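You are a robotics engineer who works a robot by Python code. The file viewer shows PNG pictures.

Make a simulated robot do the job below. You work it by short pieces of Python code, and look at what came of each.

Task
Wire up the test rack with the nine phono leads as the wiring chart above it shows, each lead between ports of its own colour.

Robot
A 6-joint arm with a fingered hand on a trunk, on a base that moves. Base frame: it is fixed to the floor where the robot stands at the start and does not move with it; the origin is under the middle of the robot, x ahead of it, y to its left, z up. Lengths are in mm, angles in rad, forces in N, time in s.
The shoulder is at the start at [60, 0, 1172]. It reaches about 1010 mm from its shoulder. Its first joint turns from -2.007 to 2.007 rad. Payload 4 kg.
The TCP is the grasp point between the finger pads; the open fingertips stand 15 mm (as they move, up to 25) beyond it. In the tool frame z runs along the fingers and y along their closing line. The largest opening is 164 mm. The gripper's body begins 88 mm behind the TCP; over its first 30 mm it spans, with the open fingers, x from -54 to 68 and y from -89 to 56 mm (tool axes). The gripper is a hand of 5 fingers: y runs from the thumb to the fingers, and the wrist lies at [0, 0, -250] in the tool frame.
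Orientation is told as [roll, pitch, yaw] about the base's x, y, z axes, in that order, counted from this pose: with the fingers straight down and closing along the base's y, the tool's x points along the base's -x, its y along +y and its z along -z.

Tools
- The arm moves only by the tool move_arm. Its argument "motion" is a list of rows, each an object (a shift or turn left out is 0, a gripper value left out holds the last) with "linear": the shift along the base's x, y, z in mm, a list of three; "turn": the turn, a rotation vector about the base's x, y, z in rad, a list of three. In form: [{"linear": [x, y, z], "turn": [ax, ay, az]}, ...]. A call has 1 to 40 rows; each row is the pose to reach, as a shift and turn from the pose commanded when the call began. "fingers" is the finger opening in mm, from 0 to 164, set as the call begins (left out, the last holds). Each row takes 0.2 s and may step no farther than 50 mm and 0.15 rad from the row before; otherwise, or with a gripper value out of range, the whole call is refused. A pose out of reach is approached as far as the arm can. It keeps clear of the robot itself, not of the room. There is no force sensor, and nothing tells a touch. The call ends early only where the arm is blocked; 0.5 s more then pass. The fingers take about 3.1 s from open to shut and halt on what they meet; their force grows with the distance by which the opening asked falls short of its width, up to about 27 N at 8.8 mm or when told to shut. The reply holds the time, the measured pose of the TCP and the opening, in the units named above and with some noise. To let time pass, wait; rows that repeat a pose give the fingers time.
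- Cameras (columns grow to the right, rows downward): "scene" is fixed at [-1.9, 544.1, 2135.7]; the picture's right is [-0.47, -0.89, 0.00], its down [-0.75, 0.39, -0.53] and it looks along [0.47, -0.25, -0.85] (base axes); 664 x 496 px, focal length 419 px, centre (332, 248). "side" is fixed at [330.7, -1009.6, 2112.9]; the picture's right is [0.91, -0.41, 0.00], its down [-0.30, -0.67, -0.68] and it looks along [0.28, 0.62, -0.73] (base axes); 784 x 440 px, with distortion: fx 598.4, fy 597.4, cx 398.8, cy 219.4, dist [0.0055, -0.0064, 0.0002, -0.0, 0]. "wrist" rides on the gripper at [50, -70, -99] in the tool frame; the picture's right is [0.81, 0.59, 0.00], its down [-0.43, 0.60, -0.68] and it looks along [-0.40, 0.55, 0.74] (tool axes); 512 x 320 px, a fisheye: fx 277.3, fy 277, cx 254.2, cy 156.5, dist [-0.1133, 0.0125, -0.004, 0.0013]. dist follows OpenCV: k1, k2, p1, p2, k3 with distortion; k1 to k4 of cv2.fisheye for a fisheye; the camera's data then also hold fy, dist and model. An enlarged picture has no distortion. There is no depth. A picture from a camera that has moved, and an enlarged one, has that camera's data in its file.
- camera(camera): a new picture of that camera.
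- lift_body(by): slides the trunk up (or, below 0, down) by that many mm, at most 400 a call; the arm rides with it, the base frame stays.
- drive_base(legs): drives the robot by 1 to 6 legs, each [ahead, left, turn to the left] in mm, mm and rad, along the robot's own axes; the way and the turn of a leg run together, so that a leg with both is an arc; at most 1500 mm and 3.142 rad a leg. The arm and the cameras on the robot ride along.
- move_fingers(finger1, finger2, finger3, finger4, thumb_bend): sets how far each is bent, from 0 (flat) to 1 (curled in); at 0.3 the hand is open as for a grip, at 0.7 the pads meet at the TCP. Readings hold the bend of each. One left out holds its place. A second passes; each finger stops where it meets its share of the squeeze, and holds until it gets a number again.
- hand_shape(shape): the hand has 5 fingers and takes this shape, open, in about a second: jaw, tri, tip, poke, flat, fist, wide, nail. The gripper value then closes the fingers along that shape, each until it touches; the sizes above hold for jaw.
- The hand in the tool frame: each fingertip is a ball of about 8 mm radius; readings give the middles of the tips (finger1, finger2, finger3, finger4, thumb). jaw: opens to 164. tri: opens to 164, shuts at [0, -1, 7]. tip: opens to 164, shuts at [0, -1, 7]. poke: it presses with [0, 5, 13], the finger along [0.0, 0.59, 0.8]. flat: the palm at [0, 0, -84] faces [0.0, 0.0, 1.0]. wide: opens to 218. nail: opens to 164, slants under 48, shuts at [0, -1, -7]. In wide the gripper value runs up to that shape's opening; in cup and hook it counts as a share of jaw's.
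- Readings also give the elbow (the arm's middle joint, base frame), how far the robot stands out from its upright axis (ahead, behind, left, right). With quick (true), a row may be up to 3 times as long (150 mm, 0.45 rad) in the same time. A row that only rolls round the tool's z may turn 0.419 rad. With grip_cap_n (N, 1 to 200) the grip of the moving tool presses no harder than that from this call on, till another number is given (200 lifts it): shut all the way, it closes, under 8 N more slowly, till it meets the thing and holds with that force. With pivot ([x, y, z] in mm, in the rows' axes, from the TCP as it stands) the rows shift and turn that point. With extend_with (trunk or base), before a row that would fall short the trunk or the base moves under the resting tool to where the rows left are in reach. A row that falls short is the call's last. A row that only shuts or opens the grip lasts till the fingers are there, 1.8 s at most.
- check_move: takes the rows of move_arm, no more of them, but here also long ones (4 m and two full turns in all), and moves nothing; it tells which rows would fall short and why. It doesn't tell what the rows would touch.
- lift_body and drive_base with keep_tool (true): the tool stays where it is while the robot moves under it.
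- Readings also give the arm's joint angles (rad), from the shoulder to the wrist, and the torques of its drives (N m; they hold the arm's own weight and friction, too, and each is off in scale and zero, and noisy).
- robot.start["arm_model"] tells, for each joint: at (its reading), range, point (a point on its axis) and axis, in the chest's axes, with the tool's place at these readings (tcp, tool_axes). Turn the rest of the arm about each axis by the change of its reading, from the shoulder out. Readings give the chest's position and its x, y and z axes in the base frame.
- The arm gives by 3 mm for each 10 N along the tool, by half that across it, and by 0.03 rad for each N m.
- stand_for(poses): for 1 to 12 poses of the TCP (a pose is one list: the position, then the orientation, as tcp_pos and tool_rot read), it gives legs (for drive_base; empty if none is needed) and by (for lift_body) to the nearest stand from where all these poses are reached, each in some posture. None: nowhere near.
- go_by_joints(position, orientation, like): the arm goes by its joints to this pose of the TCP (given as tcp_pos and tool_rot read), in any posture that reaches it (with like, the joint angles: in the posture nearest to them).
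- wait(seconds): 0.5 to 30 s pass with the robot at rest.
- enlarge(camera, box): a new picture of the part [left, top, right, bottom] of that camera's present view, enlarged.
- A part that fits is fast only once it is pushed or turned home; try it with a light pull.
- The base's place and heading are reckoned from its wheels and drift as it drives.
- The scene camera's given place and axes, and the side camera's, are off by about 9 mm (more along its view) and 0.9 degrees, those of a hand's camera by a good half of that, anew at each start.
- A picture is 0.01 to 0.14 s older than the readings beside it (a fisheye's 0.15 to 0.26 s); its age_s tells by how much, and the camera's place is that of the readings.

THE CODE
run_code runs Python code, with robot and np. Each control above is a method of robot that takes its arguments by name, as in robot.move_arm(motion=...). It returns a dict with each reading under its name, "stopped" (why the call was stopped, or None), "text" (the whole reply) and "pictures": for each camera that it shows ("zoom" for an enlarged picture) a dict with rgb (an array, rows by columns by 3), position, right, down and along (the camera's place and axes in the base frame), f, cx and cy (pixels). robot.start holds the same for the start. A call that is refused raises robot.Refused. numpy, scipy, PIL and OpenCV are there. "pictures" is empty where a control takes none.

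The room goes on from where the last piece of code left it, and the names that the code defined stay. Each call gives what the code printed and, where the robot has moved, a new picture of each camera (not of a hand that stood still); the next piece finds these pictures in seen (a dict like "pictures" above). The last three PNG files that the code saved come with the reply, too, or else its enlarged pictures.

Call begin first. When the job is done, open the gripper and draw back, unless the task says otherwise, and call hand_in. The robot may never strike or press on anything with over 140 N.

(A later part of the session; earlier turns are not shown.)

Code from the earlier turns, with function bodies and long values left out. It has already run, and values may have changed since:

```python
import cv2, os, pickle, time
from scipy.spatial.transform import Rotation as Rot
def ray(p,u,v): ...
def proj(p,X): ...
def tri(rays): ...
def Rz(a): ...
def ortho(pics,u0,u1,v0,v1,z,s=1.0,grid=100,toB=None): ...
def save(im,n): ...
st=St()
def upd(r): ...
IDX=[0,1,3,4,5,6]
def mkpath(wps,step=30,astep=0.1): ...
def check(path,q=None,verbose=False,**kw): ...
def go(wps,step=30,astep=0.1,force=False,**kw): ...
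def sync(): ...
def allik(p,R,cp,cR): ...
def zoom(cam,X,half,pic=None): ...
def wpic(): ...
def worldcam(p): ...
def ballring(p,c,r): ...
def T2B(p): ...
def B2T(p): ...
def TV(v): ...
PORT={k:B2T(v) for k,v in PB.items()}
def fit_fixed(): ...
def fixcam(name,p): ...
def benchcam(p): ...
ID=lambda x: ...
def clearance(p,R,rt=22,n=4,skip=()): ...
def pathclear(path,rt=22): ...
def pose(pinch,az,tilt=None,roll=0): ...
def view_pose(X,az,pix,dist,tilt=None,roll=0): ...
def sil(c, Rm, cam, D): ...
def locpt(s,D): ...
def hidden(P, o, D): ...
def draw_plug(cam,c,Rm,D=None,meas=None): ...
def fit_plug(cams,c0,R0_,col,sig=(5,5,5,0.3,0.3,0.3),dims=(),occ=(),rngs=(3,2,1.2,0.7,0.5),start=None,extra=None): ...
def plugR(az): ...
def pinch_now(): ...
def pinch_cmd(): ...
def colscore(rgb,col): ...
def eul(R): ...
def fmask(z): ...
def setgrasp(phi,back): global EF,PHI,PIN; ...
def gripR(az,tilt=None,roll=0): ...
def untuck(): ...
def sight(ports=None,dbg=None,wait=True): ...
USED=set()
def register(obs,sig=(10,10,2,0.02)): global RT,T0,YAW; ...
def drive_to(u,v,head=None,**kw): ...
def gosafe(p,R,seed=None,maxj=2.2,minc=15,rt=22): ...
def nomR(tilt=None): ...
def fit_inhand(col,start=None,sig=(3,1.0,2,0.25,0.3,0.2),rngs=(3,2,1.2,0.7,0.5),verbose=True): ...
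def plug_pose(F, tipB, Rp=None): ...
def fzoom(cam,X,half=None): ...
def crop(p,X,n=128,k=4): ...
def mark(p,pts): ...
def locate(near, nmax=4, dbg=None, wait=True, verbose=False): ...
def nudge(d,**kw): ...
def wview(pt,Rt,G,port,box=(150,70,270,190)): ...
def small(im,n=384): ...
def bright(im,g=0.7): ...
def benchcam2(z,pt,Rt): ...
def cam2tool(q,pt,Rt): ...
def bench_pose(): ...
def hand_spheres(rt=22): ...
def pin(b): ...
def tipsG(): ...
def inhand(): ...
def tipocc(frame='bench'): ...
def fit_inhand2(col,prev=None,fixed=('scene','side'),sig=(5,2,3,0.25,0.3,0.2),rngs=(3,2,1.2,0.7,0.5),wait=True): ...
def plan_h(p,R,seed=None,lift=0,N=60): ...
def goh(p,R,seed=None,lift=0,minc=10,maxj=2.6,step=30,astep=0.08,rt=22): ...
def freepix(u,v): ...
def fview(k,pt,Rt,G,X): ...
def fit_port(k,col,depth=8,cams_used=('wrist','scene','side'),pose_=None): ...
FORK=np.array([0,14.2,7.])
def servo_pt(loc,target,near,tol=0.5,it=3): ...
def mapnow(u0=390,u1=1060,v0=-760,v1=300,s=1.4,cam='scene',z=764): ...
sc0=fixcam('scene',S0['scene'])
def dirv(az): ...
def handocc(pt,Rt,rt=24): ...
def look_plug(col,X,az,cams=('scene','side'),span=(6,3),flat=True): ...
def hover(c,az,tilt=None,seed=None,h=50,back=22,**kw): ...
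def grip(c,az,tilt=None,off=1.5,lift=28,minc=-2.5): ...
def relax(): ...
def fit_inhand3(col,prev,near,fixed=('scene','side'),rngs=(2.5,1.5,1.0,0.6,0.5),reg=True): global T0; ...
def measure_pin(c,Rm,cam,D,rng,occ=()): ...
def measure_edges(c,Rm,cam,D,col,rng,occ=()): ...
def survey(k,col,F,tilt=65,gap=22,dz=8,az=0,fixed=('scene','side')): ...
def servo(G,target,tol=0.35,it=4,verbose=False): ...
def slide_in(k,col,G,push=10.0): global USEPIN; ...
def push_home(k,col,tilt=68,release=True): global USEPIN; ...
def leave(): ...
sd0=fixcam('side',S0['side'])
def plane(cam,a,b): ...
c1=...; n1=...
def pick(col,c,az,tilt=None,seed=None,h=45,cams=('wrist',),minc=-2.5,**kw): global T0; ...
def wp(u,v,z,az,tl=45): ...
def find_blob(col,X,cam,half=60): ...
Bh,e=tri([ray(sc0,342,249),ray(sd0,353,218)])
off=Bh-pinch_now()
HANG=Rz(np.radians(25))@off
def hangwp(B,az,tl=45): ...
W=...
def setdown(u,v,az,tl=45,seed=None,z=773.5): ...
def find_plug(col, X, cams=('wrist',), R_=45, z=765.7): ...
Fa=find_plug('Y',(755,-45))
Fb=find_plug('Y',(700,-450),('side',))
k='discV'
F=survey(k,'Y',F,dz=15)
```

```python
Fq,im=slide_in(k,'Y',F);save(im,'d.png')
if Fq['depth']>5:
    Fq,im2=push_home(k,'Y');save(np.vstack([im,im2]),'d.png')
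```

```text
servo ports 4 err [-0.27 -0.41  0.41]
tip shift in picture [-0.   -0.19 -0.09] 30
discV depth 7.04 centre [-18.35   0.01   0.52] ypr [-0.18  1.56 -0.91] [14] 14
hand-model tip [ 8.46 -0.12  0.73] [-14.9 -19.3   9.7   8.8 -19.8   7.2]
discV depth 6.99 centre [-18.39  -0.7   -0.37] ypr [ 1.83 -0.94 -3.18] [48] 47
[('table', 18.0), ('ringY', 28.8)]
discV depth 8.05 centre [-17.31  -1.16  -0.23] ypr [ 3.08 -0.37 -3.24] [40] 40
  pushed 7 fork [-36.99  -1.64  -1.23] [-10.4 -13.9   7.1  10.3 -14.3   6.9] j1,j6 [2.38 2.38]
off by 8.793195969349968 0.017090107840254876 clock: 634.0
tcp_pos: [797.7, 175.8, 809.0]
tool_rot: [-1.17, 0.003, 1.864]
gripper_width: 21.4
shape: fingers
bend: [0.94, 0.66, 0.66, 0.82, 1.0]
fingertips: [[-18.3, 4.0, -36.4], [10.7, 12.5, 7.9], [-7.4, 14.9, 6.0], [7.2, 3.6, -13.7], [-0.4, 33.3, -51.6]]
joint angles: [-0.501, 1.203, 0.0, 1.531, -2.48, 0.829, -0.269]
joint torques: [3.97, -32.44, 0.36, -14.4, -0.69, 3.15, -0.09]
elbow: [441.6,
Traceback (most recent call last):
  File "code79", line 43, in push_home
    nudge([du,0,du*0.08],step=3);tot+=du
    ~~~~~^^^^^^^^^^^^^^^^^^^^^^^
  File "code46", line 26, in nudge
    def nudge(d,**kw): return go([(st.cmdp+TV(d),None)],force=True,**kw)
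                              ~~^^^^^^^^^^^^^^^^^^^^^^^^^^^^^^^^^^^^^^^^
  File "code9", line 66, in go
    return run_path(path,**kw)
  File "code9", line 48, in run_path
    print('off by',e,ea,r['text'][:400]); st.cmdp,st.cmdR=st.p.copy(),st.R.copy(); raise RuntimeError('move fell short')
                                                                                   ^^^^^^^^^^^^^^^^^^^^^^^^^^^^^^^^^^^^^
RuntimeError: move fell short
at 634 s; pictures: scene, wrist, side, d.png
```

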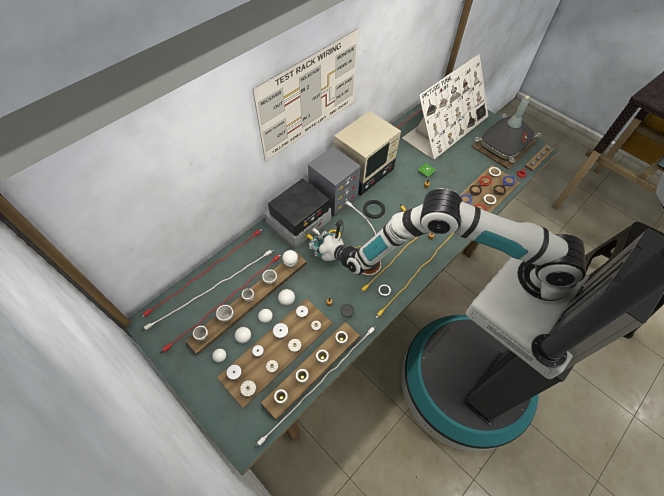

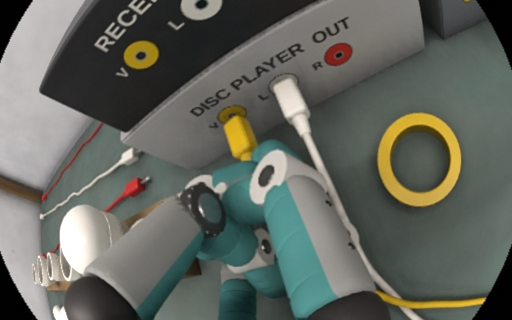

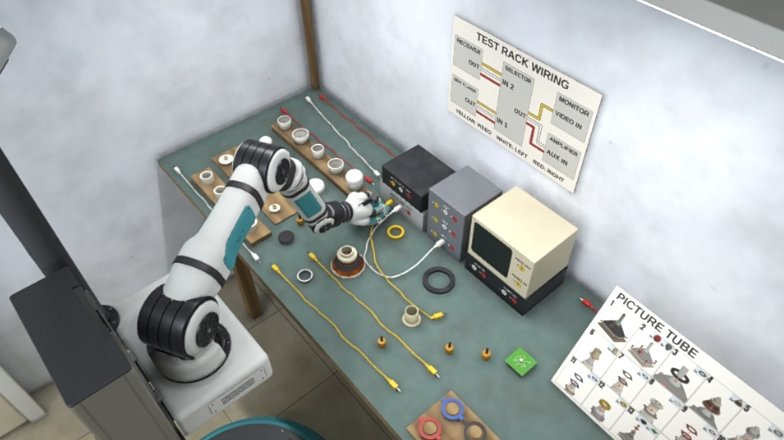

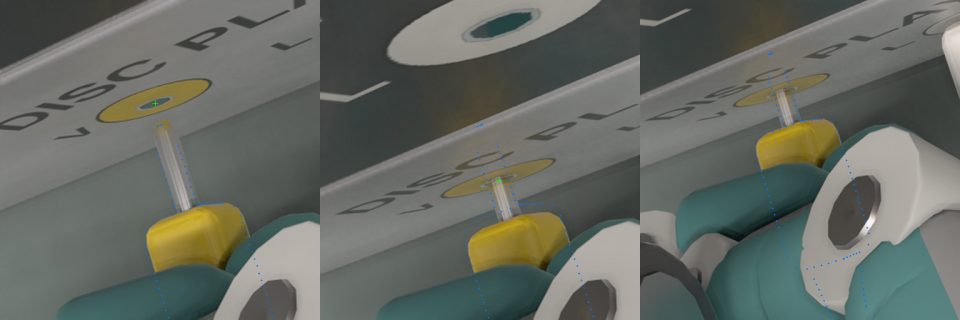

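```python
GUARD=8
def run_path(path,**kw):
    for i in range(0,len(path),40):
        ch=path[i:i+40]
        rows=[{"linear":[float(x) for x in p-st.cmdp],"turn":[float(x) for x in Rot.from_matrix(R@st.cmdR.T).as_rotvec()]} for p,R in ch]
        r=upd(robot.move_arm(motion=rows,**kw))
        st.cmdp,st.cmdR=ch[-1]
        e=np.linalg.norm(st.p-st.cmdp);ea=np.linalg.norm(Rot.from_matrix(st.R@st.cmdR.T).as_rotvec())
        if r['stopped'] or e>GUARD or ea>0.06:
            print('off by',e,ea,r['stopped']); st.cmdp,st.cmdR=st.p.copy(),st.R.copy(); raise RuntimeError('move fell short')
    return r
def fork_push(k,col,dep,steps):
    global GUARD
    GUARD=16;tot=0;corr=np.zeros(3)
    try:
        for du in steps:
            nudge(np.array([du,0,du*0.1])+corr,step=3);tot+=du
            pt,Rt,n=locate(PORT[k]);Fq=fit_port(k,col,max(dep,9.5),('wrist',),(pt,Rt,n));dep=Fq['depth'];f=pt+Rt@FORK-PORT[k]
            tq=np.array(st.r['joint torques'])[[0,5]]
            print('  pushed',tot,'fork',f,tipsG(),'j1,j6',tq)
            corr=np.array([0,np.clip(-0.5*f[1],-1,1),np.clip(-0.6*f[2],-1,2)])
            if dep>12.7 or np.abs(st.tips[1,1]-st.tips[2,1])>8 or f[0]>-27 or abs(tq[1])>4.6: break
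        lag=B2T(st.cmdp)-B2T(st.p)
        nudge([-8,0,-max(0,lag[2])],step=4)
    finally: GUARD=8
    return Fq
USEPIN=False
Fq=fork_push(k,'Y',8,(1,2,2,2));ims=[small(Fq['img'],320)]
nudge([-4,0,0]);sync();pin(0.605);upd(robot.wait(seconds=0.5));nudge([-4,0,3],step=6)
Fq=fit_port(k,'Y',12,('wrist',));ims.append(small(Fq['img'],320));USEPIN=True
save(np.hstack(ims),'d.png');print(pinch_now()-PORT[k],np.array(st.r['joint torques']))
```

```text
discV depth 8.37 centre [-16.91  -1.96  -0.36] ypr [ 5.57 -0.62 -4.88] [41] 40
  pushed 1 fork [-38.28  -1.29  -2.38] [ -7.4 -14.9   6.   10.7 -12.5   7.9] j1,j6 [4.73 3.42]
discV depth 13.09 centre [-12.29  -0.95  -0.49] ypr [ 1.84 -1.04  6.5 ] [23] 22
  pushed 3 fork [-26.76   0.05   0.97] [-11.9 -10.7   6.9  12.  -13.1   7.9] j1,j6 [1.1  1.61]
off by 8.348623451979353 0.015557303105950809 None
Traceback (most recent call last):
  File "code89", line 30, in <module>
    nudge([-4,0,0]);sync();pin(0.605);upd(robot.wait(seconds=0.5));nudge([-4,0,3],step=6)
    ~~~~~^^^^^^^^^^
  File "code46", line 26, in nudge
    def nudge(d,**kw): return go([(st.cmdp+TV(d),None)],force=True,**kw)
                              ~~^^^^^^^^^^^^^^^^^^^^^^^^^^^^^^^^^^^^^^^^
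  File "code9", line 66, in go
    return run_path(path,**kw)
  File "code89", line 11, in run_path
    print('off by',e,ea,r['stopped']); st.cmdp,st.cmdR=st.p.copy(),st.R.copy(); raise RuntimeError('move fell short')
                                                                                ^^^^^^^^^^^^^^^^^^^^^^^^^^^^^^^^^^^^^
RuntimeError: move fell short
at 638 s; pictures: scene, wrist, side, 1622_zoom.png, 1623_zoom.png, 1625_zoom.png
```

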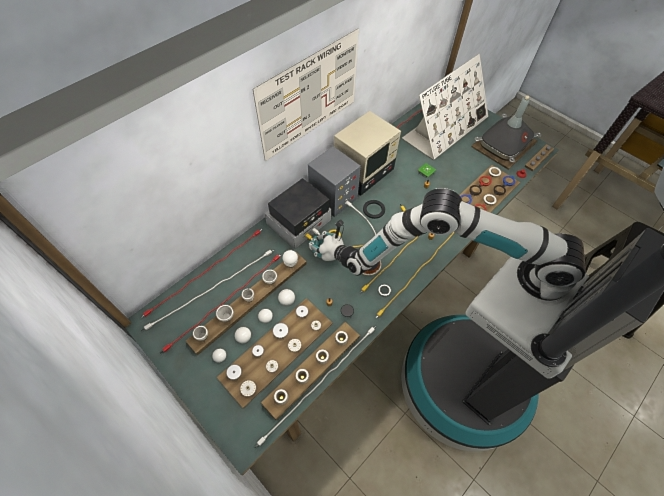

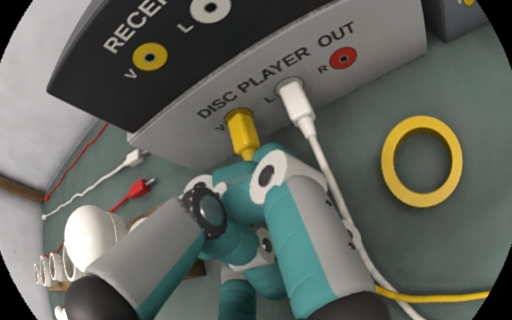

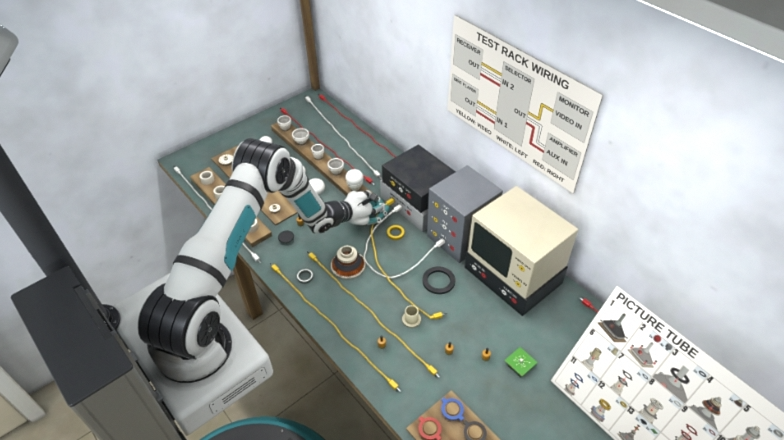

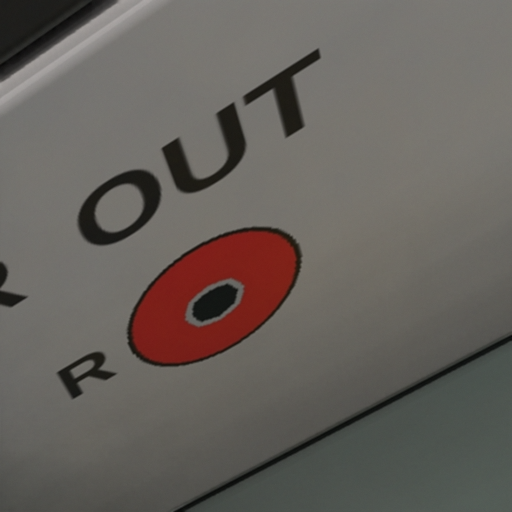

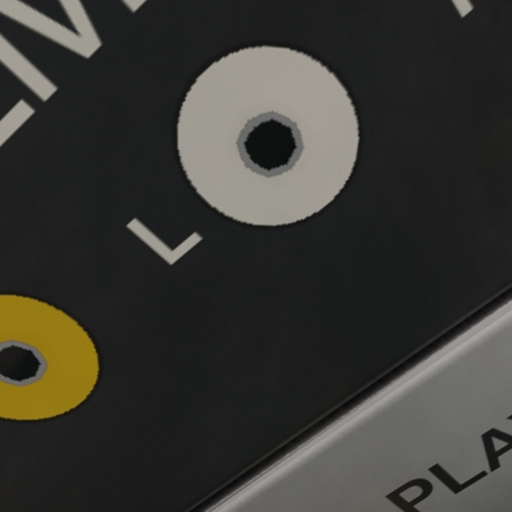

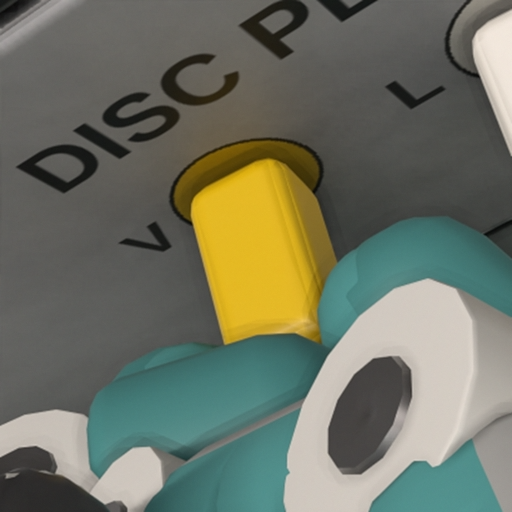

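```python
def blank(): save(np.zeros((8,8,3),np.uint8),'d.png')
blank()
def push_home(k,col,tilt=68,release=True):
    global USEPIN
    USEPIN=False
    try:
        if release:
            pin(0.605);upd(robot.wait(seconds=0.6));nudge([-18,0,2],step=8)
        Fq=fit_port(k,col,7,('wrist',));ims=[small(Fq['img'],256)];dep=Fq['depth'];save(ims[0],'d.png')
        assert dep>3.5 and Fq['good']>22,'plug is not in'
        tg=Fq['c']+Fq['R']@[-21.5,0,0];tg[1:]=0.3*tg[1:]+0.7*PORT[k][1:];tg[2]+=0.5
        R=gripR(0,np.radians(tilt));p=T2B(tg+[-2,0,2])-R@FORK;cl=clearance(T2B(tg)-R@FORK,R,22);assert cl[0][1]>2,cl
        pin(0.615);go([(p,R)],astep=0.06,step=10)
        servo_pt(FORK,tg,PORT[k])
        for b_ in (0.64,0.66): pin(b_)
        Fq=fork_push(k,col,dep,(8,3,2,2,2,2));ims.append(small(Fq['img'],256))
        pin(0.605);upd(robot.wait(seconds=0.5));nudge([-6,0,2],step=6)
        Fq=fit_port(k,col,12,('wrist',));ims.append(small(Fq['img'],256))
        if Fq['depth']>12.6: USED.add(k);print('HOME',k)
        return Fq,np.hstack(ims)
    finally: USEPIN=True
pin(0.605);upd(robot.wait(seconds=0.5));sync();nudge([-5,0,2],step=6)
USEPIN=False;Fq=fit_port(k,'Y',12,('wrist',));USEPIN=True
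if Fq['depth']>12.6: USED.add(k)
leave();goh(*wp(720,-120,930,0))
drive_to(55,-520)
Fb=find_plug('Y',(690,-450),('side','scene'))
print(clearance(*pose(Fb['c']+[0,0,4.5],Fb['az']),26),[(q[IDX],round(float(m),2)) for q,m in allik(*pose(Fb['c']+[0,0,4.5],Fb['az']),st.cp,st.cR)],st.q)
save(np.hstack([small(Fq['img'],256),Fb['img']]),'d.png')
```

```text
discV depth 14.35 centre [-10.9    0.35  -1.37] ypr [ -1.77  -5.81 -15.69] [56] 54
base [  52.15 -523.48   -0.16] 0.011
coarse 0.98 [ 685.  -449.   765.7] -30
plug [ 683.4  -448.44  766.2 ] ypr [-23.76  -0.86   0.54] [80, 62] 85
[('sleeve', -14.6), ('table', -0.3), ('sleeveB', 6.8), ('ringB', 51.2)] [(array([-0.31,  0.93,  1.98, -2.2 ,  0.63, -0.26]), 0.59), (array([-0.31,  0.93,  1.98,  0.94, -0.63,  2.88]), 0.12)] [-0.43  0.59  0.    1.98 -2.05  0.35 -0.74]
at 646 s; pictures: scene, wrist, side, d.png
```

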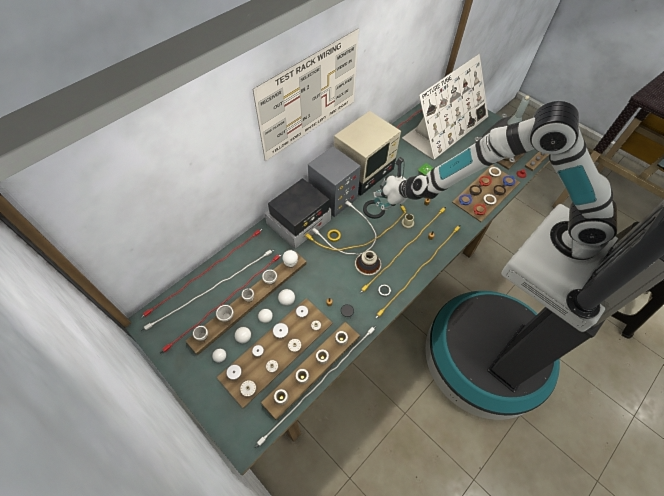

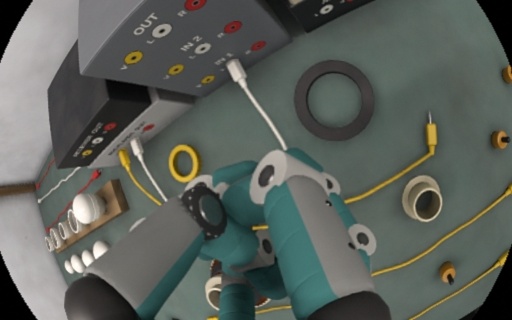

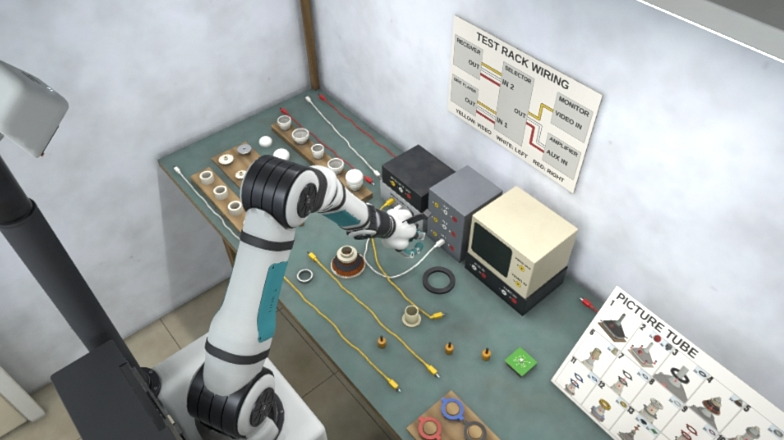

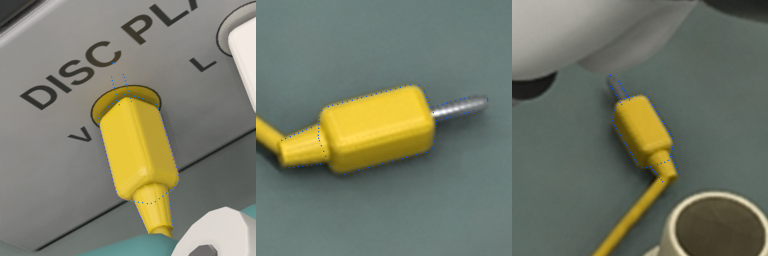

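```python
blank()
def options(c,az,tilts=(45,38,30,22,12),dazs=(0,),rolls=(0,)):
    for tl in tilts:
        for da in dazs:
            for ro in rolls:
                p,R=pose(c+[0,0,4.5]-1.5*dirv(az),az+np.radians(da),np.radians(tl),np.radians(ro))
                s=[(q[IDX],round(float(m),2)) for q,m in allik(p,R,st.cp,st.cR) if m>0]
                print(tl,da,ro,[x for x in clearance(p,R,27) if x[0]!='table'][:2],s[:1])
options(Fb['c'],Fb['az'],dazs=(0,15))
```

```text
45 0 0 [('sleeve', -15.2), ('sleeveB', 6.0)] [(array([-0.32,  0.93,  1.98, -2.2 ,  0.63, -0.26]), 0.59)]
45 15 0 [('sleeve', -18.1), ('sleeveB', 2.0)] [(array([-0.23,  0.91,  2.05, -2.66,  0.62, -0.11]), 0.2)]
38 0 0 [('sleeve', -10.5), ('sleeveB', 9.5)] [(array([-0.28,  0.9 ,  1.95, -2.08,  0.47, -0.42]), 0.62)]
38 15 0 [('sleeve', -15.8), ('sleeveB', 6.0)] [(array([-0.21,  0.88,  2.01, -2.59,  0.44, -0.21]), 0.27)]
30 0 0 [('sleeve', -2.4), ('sleeveB', 13.9)] [(array([-0.24,  0.88,  1.89, -1.75,  0.32, -0.79]), 0.67)]
30 15 0 [('sleeve', -12.3), ('sleeveB', 10.5)] [(array([-0.18,  0.86,  1.94,  0.82, -0.23,  2.64]), 0.37)]
22 0 0 [('sleeve', 1.8), ('sleeveB', 17.9)] [(array([-0.2 ,  0.88,  1.81, -1.06,  0.25, -1.51]), 0.75)]
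22 15 0 [('sleeve', -7.7), ('sleeveB', 13.0)] [(array([-0.16,  0.87,  1.85, -1.13,  0.13, -1.72]), 0.72)]
12 0 0 [('sleeve', 9.3), ('sleeveB', 21.3)] [(array([-0.15,  0.92,  1.69, -0.31,  0.37, -2.28]), 0.72)]
12 15 0 [('sleeve', 1.0), ('sleeveB', 16.6)] [(array([-0.13,  0.91,  1.71, -0.19,  0.33, -2.67]), 0.33)]
at 646 s; pictures: d.png
```

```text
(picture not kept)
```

```python
blank()
print(clearance(*wp(730,-475,770,-70),27))
T12=np.radians(12)
hover(Fb['c'],Fb['az'],T12,h=75,back=5,seed=[-0.15,0.92,0,1.69,-0.31,0.37,-2.28]);upd(robot.wait(seconds=0.5))
Fw=look_plug('Y',Fb['c'],Fb['az'],('side',),span=(0,0));c=Fw['c'].copy();c[2]=765.7
grip(c,Fw['az'],T12,lift=20)
save(small(bright(inhand()['rgb']),256),'d.png')
```

```text
[('table', -1.6), ('ringB', 9.5), ('sleeve', 25.1), ('sleeveB', 33.5)]
plug [ 683.2  -448.46  766.36] ypr [-23.58   0.01  -4.19] [65] 46
tips [-11.4 -11.1   7.5  12.1 -11.4   8.1] -> [-11.4 -11.1   7.5  12.1 -11.4   8.1] gap 23.5
at 660 s; pictures: scene, wrist, side, d.png
```

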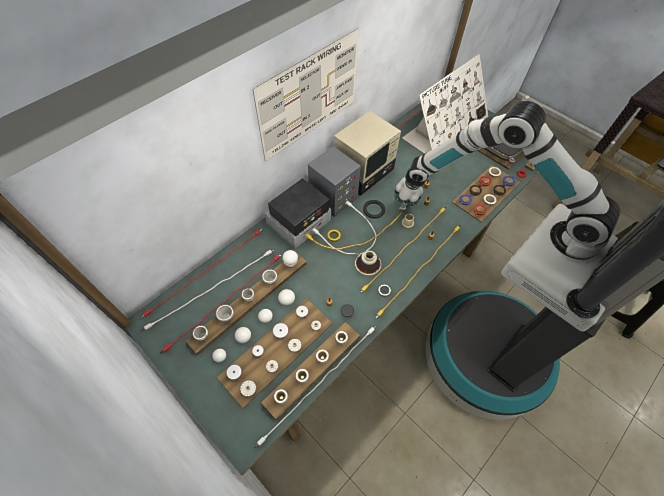

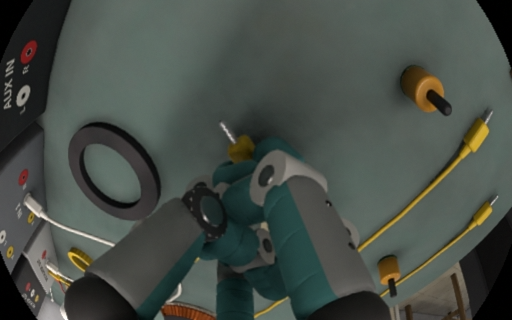

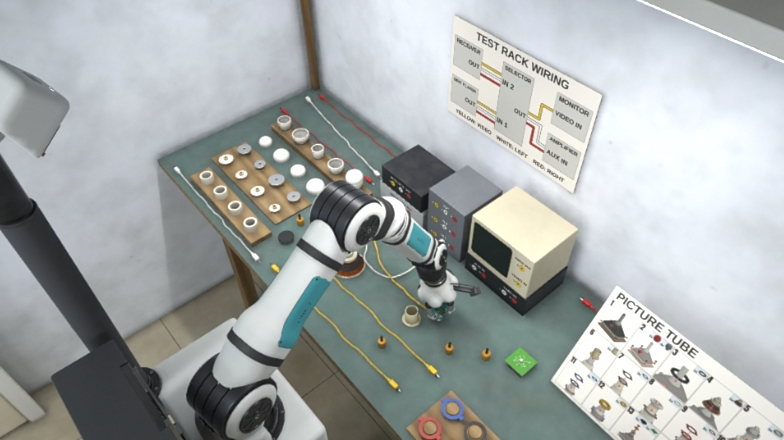

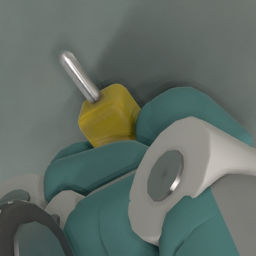

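```python
blank()
setdown(722,-478,-75,12,z=771.5)
Fb=find_plug('Y',(725,-485))
F=pick('Y',Fb['c'],Fb['az']);print(st.q)
```

```text
coarse 1.0 [ 722.  -487.   765.7] -84
plug [ 722.61 -486.21  765.41] ypr [-82.51  -0.83   0.25] [85] 80
plug [ 723.1  -485.75  765.63] ypr [-82.05   0.37  -2.16] [59] 56
tips [-10.3 -11.2   7.5  11.8 -11.    7.2] -> [-10.3 -11.2   7.5  11.8 -11.    7.2] gap 22.1
 wrist only: tip [32.04 -3.27  2.94] [-1.58 -2.53  8.94] 35 35
in hand: centre-mid [ 1.9  -1.82 -2.46] tip [32.04 -3.27  2.94] yaw,pitch(down+),roll [-1.58 -2.53  8.94] n [35] 35
[-0.33  1.15  0.    1.32 -0.9   1.09 -0.76]
at 682 s; pictures: scene, wrist, side, d.png
```

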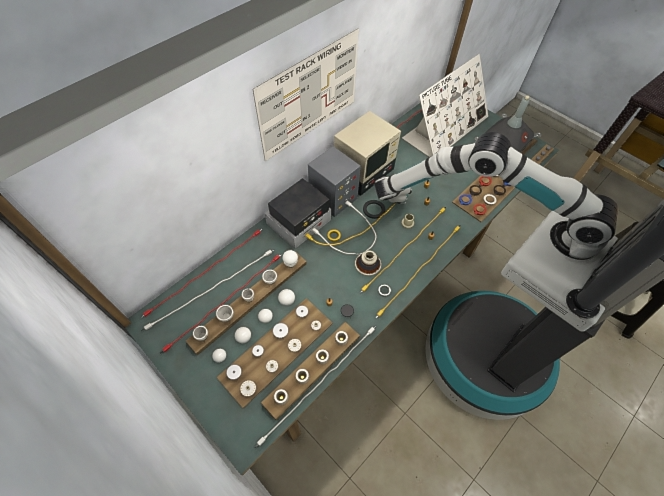

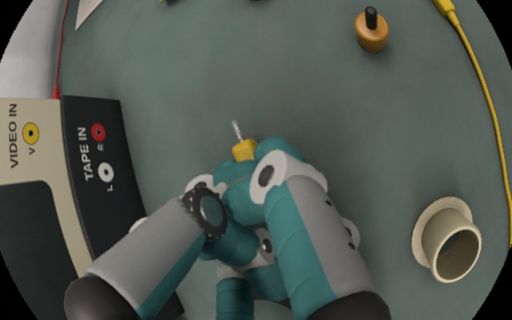

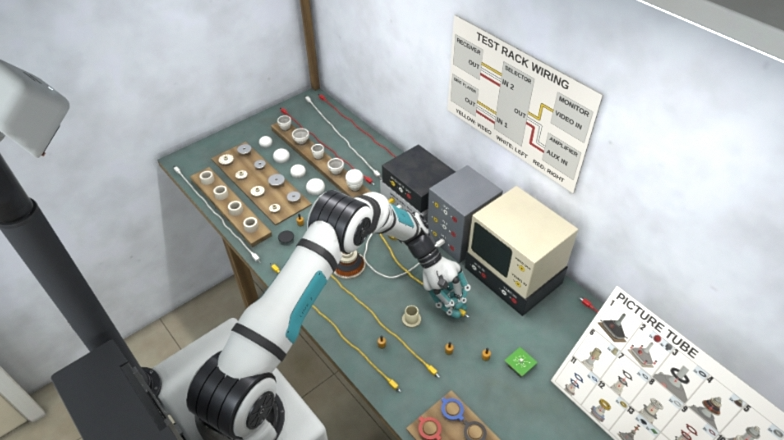

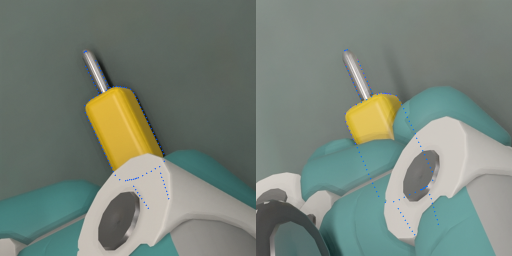

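```python
blank();k='in1V'
go([wp(722,-440,860,-78),wp(735,-320,885,-50),wp(765,-255,860,-20,52),wp(785,-250,835,0,60)],step=20,astep=0.07);print(tipsG())
F=survey(k,'Y',F,dz=15);save(F['img'],'d.png');print(st.q,tipsG())
```

```text
[-10.9 -11.4   6.3  11.3 -11.8   7.9]
ports 4 drift [-0.22  1.29  0.17] | centre-mid [ 3.03 -1.4  -4.24] tip [32.66 -2.12  0.54] ypr [-1.17 -1.52  7.98] n [34, 32, 34] 76
[-0.52  1.15  0.    1.58 -2.45  0.8  -0.28] [-10.9 -11.4   6.3  11.3 -11.8   7.9]
at 689 s; pictures: scene, wrist, side, d.png
```

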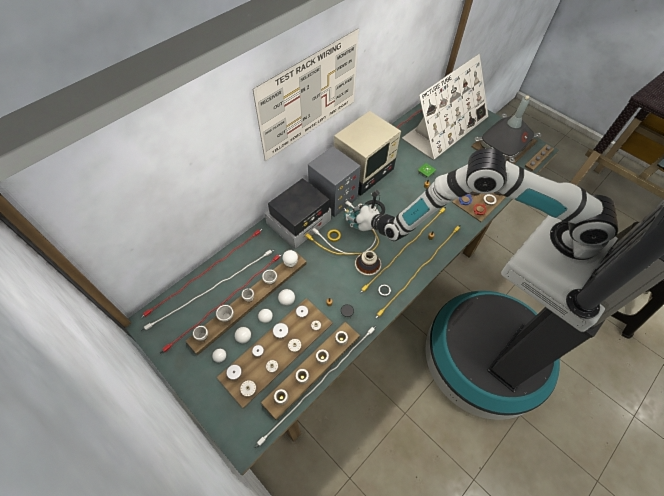

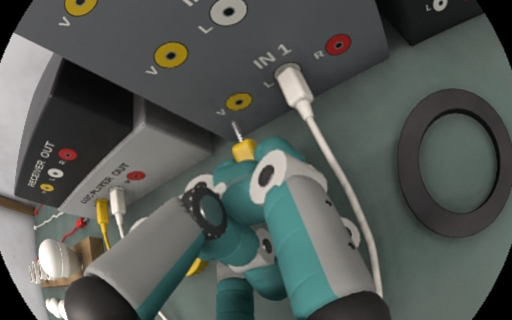

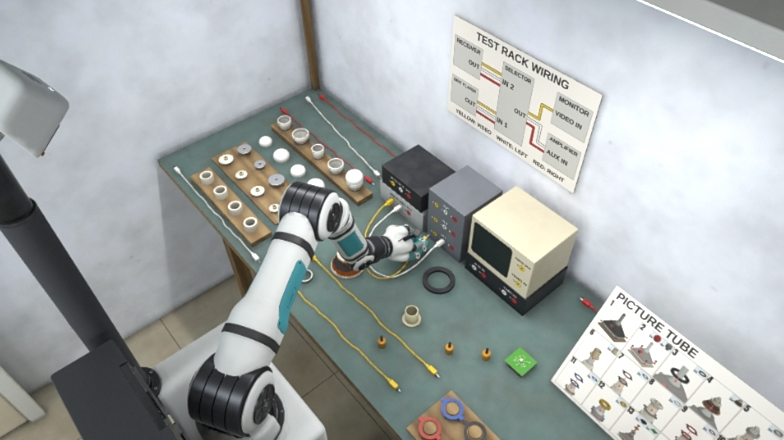

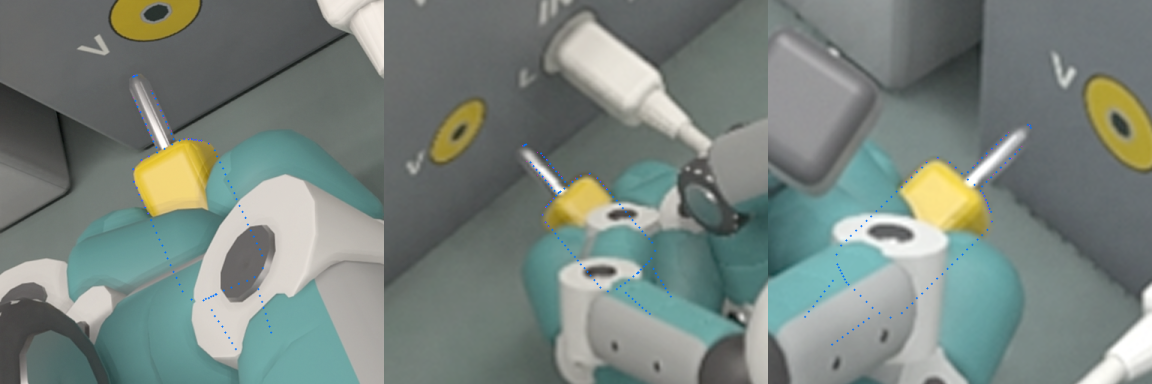

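```python
blank()
_fit_plug0=fit_plug
def fit_port(k,col,depth=8,cams_used=('wrist','scene','side'),pose_=None,verbose=True):
    pt,Rt,n=pose_ or locate(PORT[k]);X=PORT[k]+[depth-25.4,0,0];cams=[]
    for cn in cams_used:
        if cn=='wrist':
            wb=benchcam2(wpic(),pt,Rt);cams.append(benchcam2(zoom('wrist',X+[6,0,0],48,wb),pt,Rt))
        else: cams.append(crop(fzoom(cn,X),X))
    occ=handocc(pt,Rt,26)
    def extra(c,Rm):
        a=Rm[:,0];m=c+a*(PORT[k][0]+2-c[0])/a[0];return (m-PORT[k])[1:]/0.12
    best=None
    for dx in (-3,0,3):
        F=fit_plug(cams,X,np.eye(3),col,sig=(6,2,2,0.3,0.015,0.06),occ=occ,rngs=(2,1.2,0.7,0.5),extra=extra,start=np.r_[dx,0,0,0,0,0])
        if best is None or F['good']>best['good']: best=F
    F=best;F['depth']=(F['c']+F['R']@[25.4,0,0])[0]-PORT[k][0]
    F['img']=np.hstack([bright(draw_plug(c_,F['c'],F['R'],meas=m)) for c_,m in zip(cams,F['M'])])
    if verbose: print(k,'depth',round(F['depth'],1),'ypr',eul(F['R']).round(),F['good'],'/',F['n'])
    return F
def plug_in(k,col,F):
    Fq,im=slide_in(k,col,F);im=cv2.resize(im,(768,256),interpolation=cv2.INTER_AREA);save(im,'d.png')
    assert Fq['depth']>5,'not in'
    Fq,im2=push_home(k,col);save(np.hstack([im,im2[:,512:]]),'d.png');return Fq
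Fq=plug_in(k,'Y',F)
```

```text
servo ports 4 err [ 0.65 -0.12  0.03]
tip shift in picture [-0.07  0.03 -0.01] 31
in1V depth 7.5 ypr [-0.  0.  7.] 16 / 17
hand-model tip [7.94 0.05 0.6 ] [-10.9 -11.4   6.3  12.7 -12.2   8. ]
in1V depth 7.2 ypr [ 1. -1.  6.] 48 / 53
in1V depth 8.7 ypr [ 2. -0.  1.] 43 / 43
  pushed 8 fork [-37.25  -0.46  -0.87] [-11.7 -14.6   7.5  10.3 -14.4   6.5] j1,j6 [3.55 2.59]
in1V depth 13.9 ypr [-0. -0.  8.] 33 / 35
  pushed 11 fork [-33.69   1.15   0.39] [ -9.4 -11.5   7.6  10.1 -12.7   7.6] j1,j6 [4.85 2.5 ]
in1V depth 14.3 ypr [-0. -1.  7.] 51 / 54
HOME in1V
at 713 s; pictures: scene, wrist, side, d.png
```

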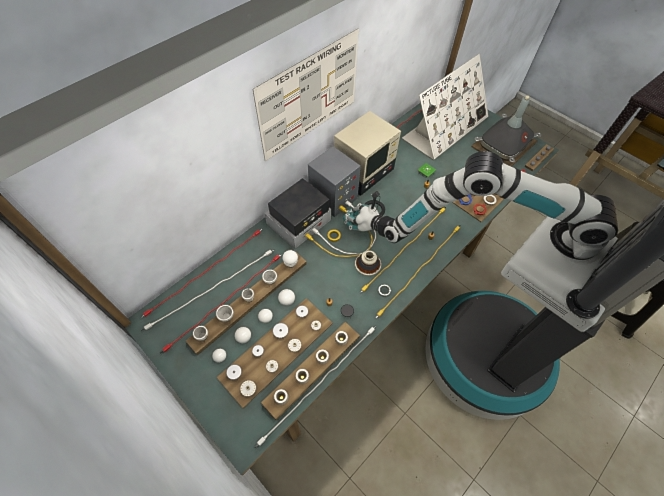

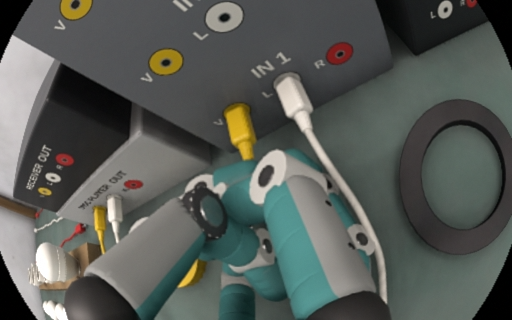

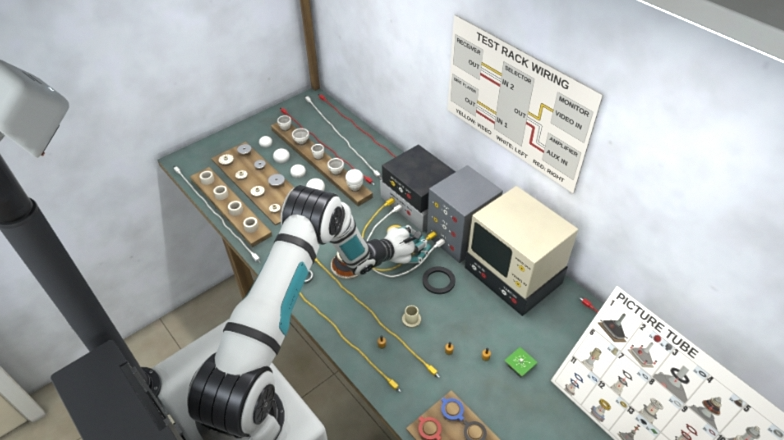

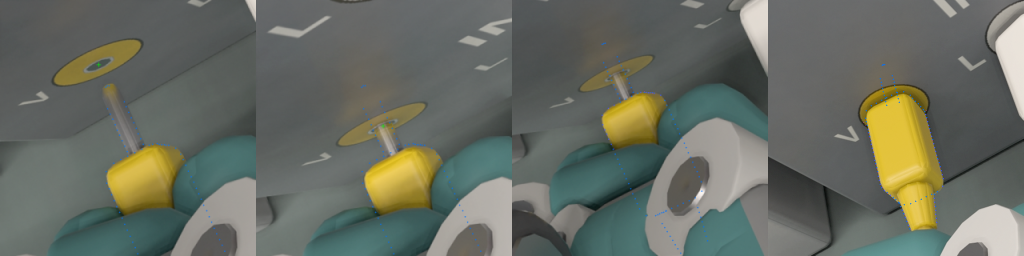

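```python
blank();leave()
goh(*wp(680,-330,1000,-20))
goh(*wp(640,-430,1200,-30,80))
goh(*wp(620,-480,1330,-25,115));upd(robot.wait(seconds=0.5));wa=benchcam(wpic());print(st.q)
goh(*wp(680,-480,1480,-25,115));upd(robot.wait(seconds=0.5));wb_=benchcam(wpic());print(st.q)
save(wa['rgb'],'d.png')
```

```text
Traceback (most recent call last):
  File "code96", line 5, in <module>
    goh(*wp(620,-480,1330,-25,115));upd(robot.wait(seconds=0.5));wa=benchcam(wpic());print(st.q)
    ~~~^^^^^^^^^^^^^^^^^^^^^^^^^^^^
  File "code64", line 21, in goh
    ps,qb=plan_h(p,R,seed,lift);assert np.abs(qb-st.q).max()<maxj,('big joint change',st.q,qb)
          ~~~~~~^^^^^^^^^^^^^^^
  File "code64", line 6, in plan_h
    qb=min(sols,key=lambda s:np.abs(s[0]-qa).sum())[0]
       ~~~^^^^^^^^^^^^^^^^^^^^^^^^^^^^^^^^^^^^^^^^^
ValueError: min() iterable argument is empty
at 720 s; pictures: scene, wrist, side, d.png
```

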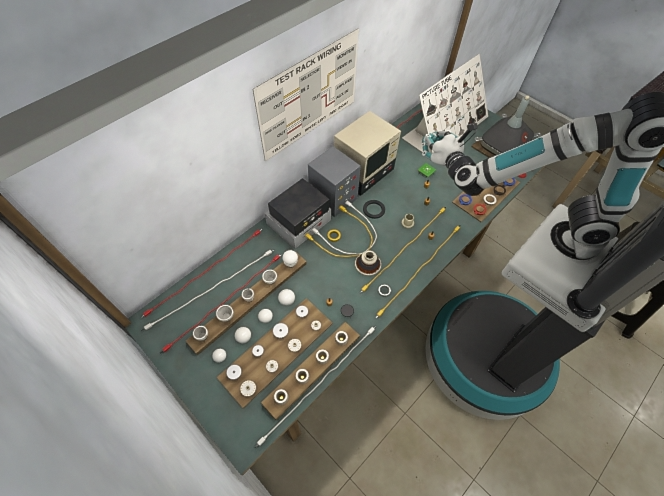

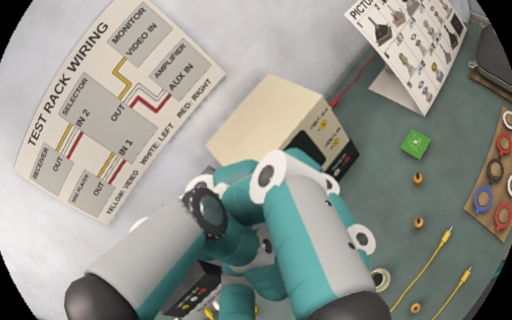

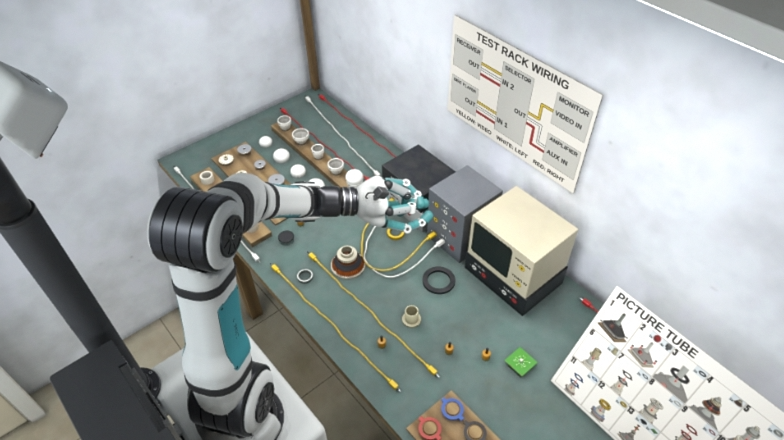

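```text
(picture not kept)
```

```python
blank()
go([wp(690,-450,1340,-35,100)]);upd(robot.wait(seconds=0.5));wa=benchcam(wpic());print(st.q)
p,R=wp(690,-450,1400,-35,122);print(check(mkpath([(p,R)])))
go([(p,R)]);upd(robot.wait(seconds=0.5));wb_=benchcam(wpic());print(st.q)
im=wb_['rgb'].copy()
n1,c1=plane(sc0,(0,180),(312,0))
for u_,col_ in ((800,(255,0,0)),(900,(0,200,0)),(1000,(0,0,255)),(1055,(255,255,0))):
    vs=np.arange(-900,300,30.);X=np.stack([0*vs+u_,vs,(c1-n1[0]*u_-n1[1]*(-100))/n1[2]+0*vs],1);print(u_,X[0,2])
    for q in proj(wb_,X): cv2.circle(im,(int(q[0]),int(q[1])),1,col_,-1)
save(im,'d.png')
```

```text
[-0.52  0.1   0.    2.1  -1.98  1.34 -0.85]
(array([-0.46,  0.19,  0.  ,  2.09, -2.29,  1.61, -0.74]), np.float64(1.7572030948303187e-15), np.float64(-0.19814986180531213), np.float64(0.08057297946907749))
Traceback (most recent call last):
  File "code97", line 5, in <module>
    go([(p,R)]);upd(robot.wait(seconds=0.5));wb_=benchcam(wpic());print(st.q)
    ~~^^^^^^^^^
  File "code9", line 65, in go
    if (e>0.01 or m<0.0 or mj>0.6) and not force: raise RuntimeError(f'path bad q={q} e={e:.3f} margin={m:.2f} jump={mj:.2f}')
                                                  ^^^^^^^^^^^^^^^^^^^^^^^^^^^^^^^^^^^^^^^^^^^^^^^^^^^^^^^^^^^^^^^^^^^^^^^^^^^^
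RuntimeError: path bad q=[-0.46  0.19  0.    2.09 -2.29  1.61 -0.74] e=0.000 margin=-0.20 jump=0.08
at 722 s; pictures: scene, wrist, side, d.png
```

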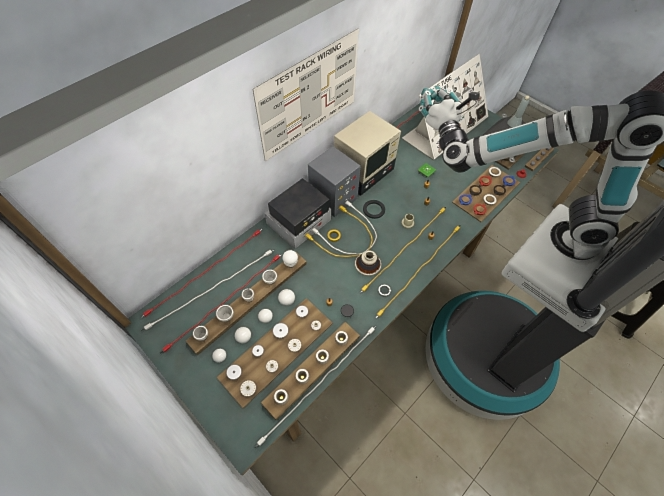

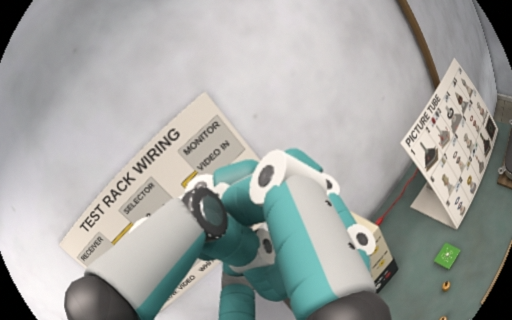

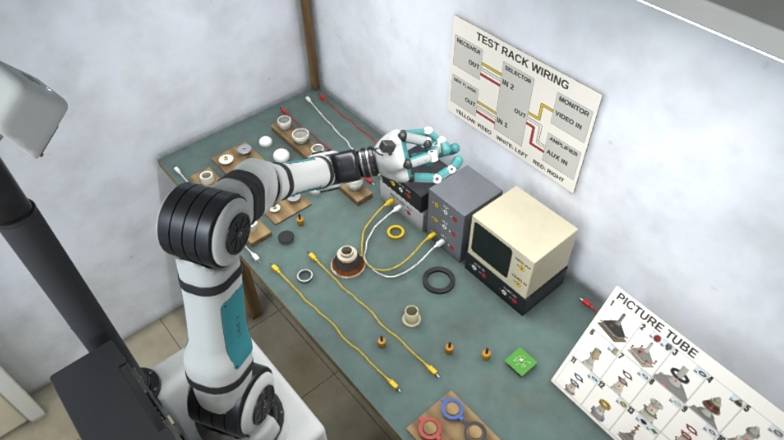

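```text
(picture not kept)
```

```python
n1,c1=plane(sc0,(0,180),(312,0))
for u_ in (700,800,900,1000,1055):
    vs=np.array([-600,-400,-200,0.]);X=np.stack([0*vs+u_,vs,(c1-n1[0]*u_-n1[1]*vs)/n1[2]],1);print(u_,X[:,2].round(),proj(wa,X).round().tolist())
print('wall top seen',[ (lambda o,d:(o+d*(1058-o[0])/d[0]).round())(*ray(wa,*uv)) for uv in [(60,5),(20,90),(200,3)]])
print('sign top-left',*tri([ray(sc0,421,94),ray(sd0,620,286)]),'sign bottom-left',*tri([ray(sc0,436,159),ray(sd0,551,381)]))
Fr=find_plug('R',(1012,-650),('side',),R_=60);save(Fr['img'],'d.png')
for X,a in [((871,82),-89),((912,85),-97),((1014,57),-90)]:
    Fx=look_plug('W' if X[0]==912 else 'R',(*X,765.7),np.radians(a),('scene',))
```

```text
700 [1789. 1779. 1768. 1757.] [[133.0, -166.0], [-10.0, -83.0], [-98.0, 56.0], [-115.0, 169.0]]
800 [1716. 1705. 1694. 1684.] [[142.0, -123.0], [14.0, -38.0], [-61.0, 89.0], [-78.0, 186.0]]
900 [1642. 1632. 1621. 1610.] [[155.0, -75.0], [45.0, 8.0], [-24.0, 116.0], [-46.0, 200.0]]
1000 [1569. 1558. 1547. 1537.] [[169.0, -27.0], [78.0, 49.0], [14.0, 139.0], [-13.0, 210.0]]
1055 [1528. 1518. 1507. 1496.] [[177.0, -3.0], [95.0, 69.0], [35.0, 150.0], [4.0, 214.0]]
wall top seen [array([1058., -413., 1704.]), array([1058., -246., 1627.]), array([1058., -629., 1491.])]
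sign top-left [ 912.35 -776.73 1030.84] [1.9851200764935575, 1.9851200764933001] sign bottom-left [ 758.12 -769.28  772.96] [1.2398881678732623, 1.239888167873526]
coarse 1.0 [1017.  -680.   765.7] 90
plug [1016.68 -680.78  765.72] ypr [88.44  1.44 -0.18] [81] 66
plug [871.58  81.46 765.73] ypr [-87.66  -0.01   1.4 ] [82] 68
plug [911.12  87.81 765.79] ypr [-97.73  -1.75  -2.71] [80] 50
plug [1014.1    58.78  765.75] ypr [-89.55   0.93  -0.62] [82] 71
at 722 s; pictures: d.png
```

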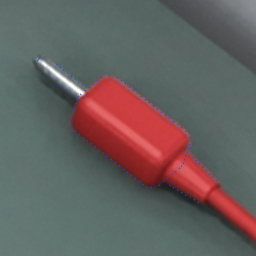

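```python
import inspect
blank()
names=[n for n,v in globals().items() if callable(v) and getattr(v,'__module__',None) in ('__main__',None,'builtins') and not n.startswith('_')]
print(names)
```

```text
['camR', 'ray', 'proj', 'tri', 'onz', 'Rz', 'T2B', 'B2T', 'ortho', 'save', 'show', 'handpic', 'rpy2R', 'R2rpy', 'fk', 'St', 'upd', 'ik', 'interp', 'run_path', 'mkpath', 'check', 'go', 'sync', 'mf', 'settle', 'profile', 'gripR', 'tcp_for', 'allik', 'jpath', 'thin', 'drive_to', 'plan_j', 'goj', 'zoom', 'wpic', 'rect_panel', 'find_port', 'collect', 'sheet', 'f', 'ba', 'ba2', 'avgpose', 'ba3', 'toolcam', 'worldcam', 'ballring', 'TV', 'fit_fixed', 'fixcam', 'benchcam', 'ID', 'hand_spheres', 'clearance', 'pathclear', 'pose', 'view_pose', 'sil', 'locpt', 'colscore', 'hidden', 'measure_edges', 'draw_plug', 'fit_plug', 'plugR', 'pinch_now', 'pinch_cmd', 'inhand', 'tipocc', 'eul', 'fmask', 'setgrasp', 'untuck', 'freepix', 'sight', 'register', 'gosafe', 'pin', 'tipsG', 'nomR', 'fit_inhand', 'plug_pose', 'fzoom', 'crop', 'mark', 'locate', 'nudge', 'servo', 'wview', 'small', 'bright', 'benchcam2', 'cam2tool', 'bench_pose', 'fit_inhand2', 'plan_h', 'goh', 'fview', 'fit_port', 'servo_pt', 'mapnow', 'dirv', 'handocc', 'look_plug', 'hover', 'grip', 'relax', 'fit_inhand3', 'measure_pin', 'survey', 'slide_in', 'push_home', 'leave', 'plane', 'pick', 'wp', 'find_blob', 'hangwp', 'setdown', 'find_plug', 'fork_push', 'blank', 'options', 'plug_in']
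at 722 s; pictures: d.png
```

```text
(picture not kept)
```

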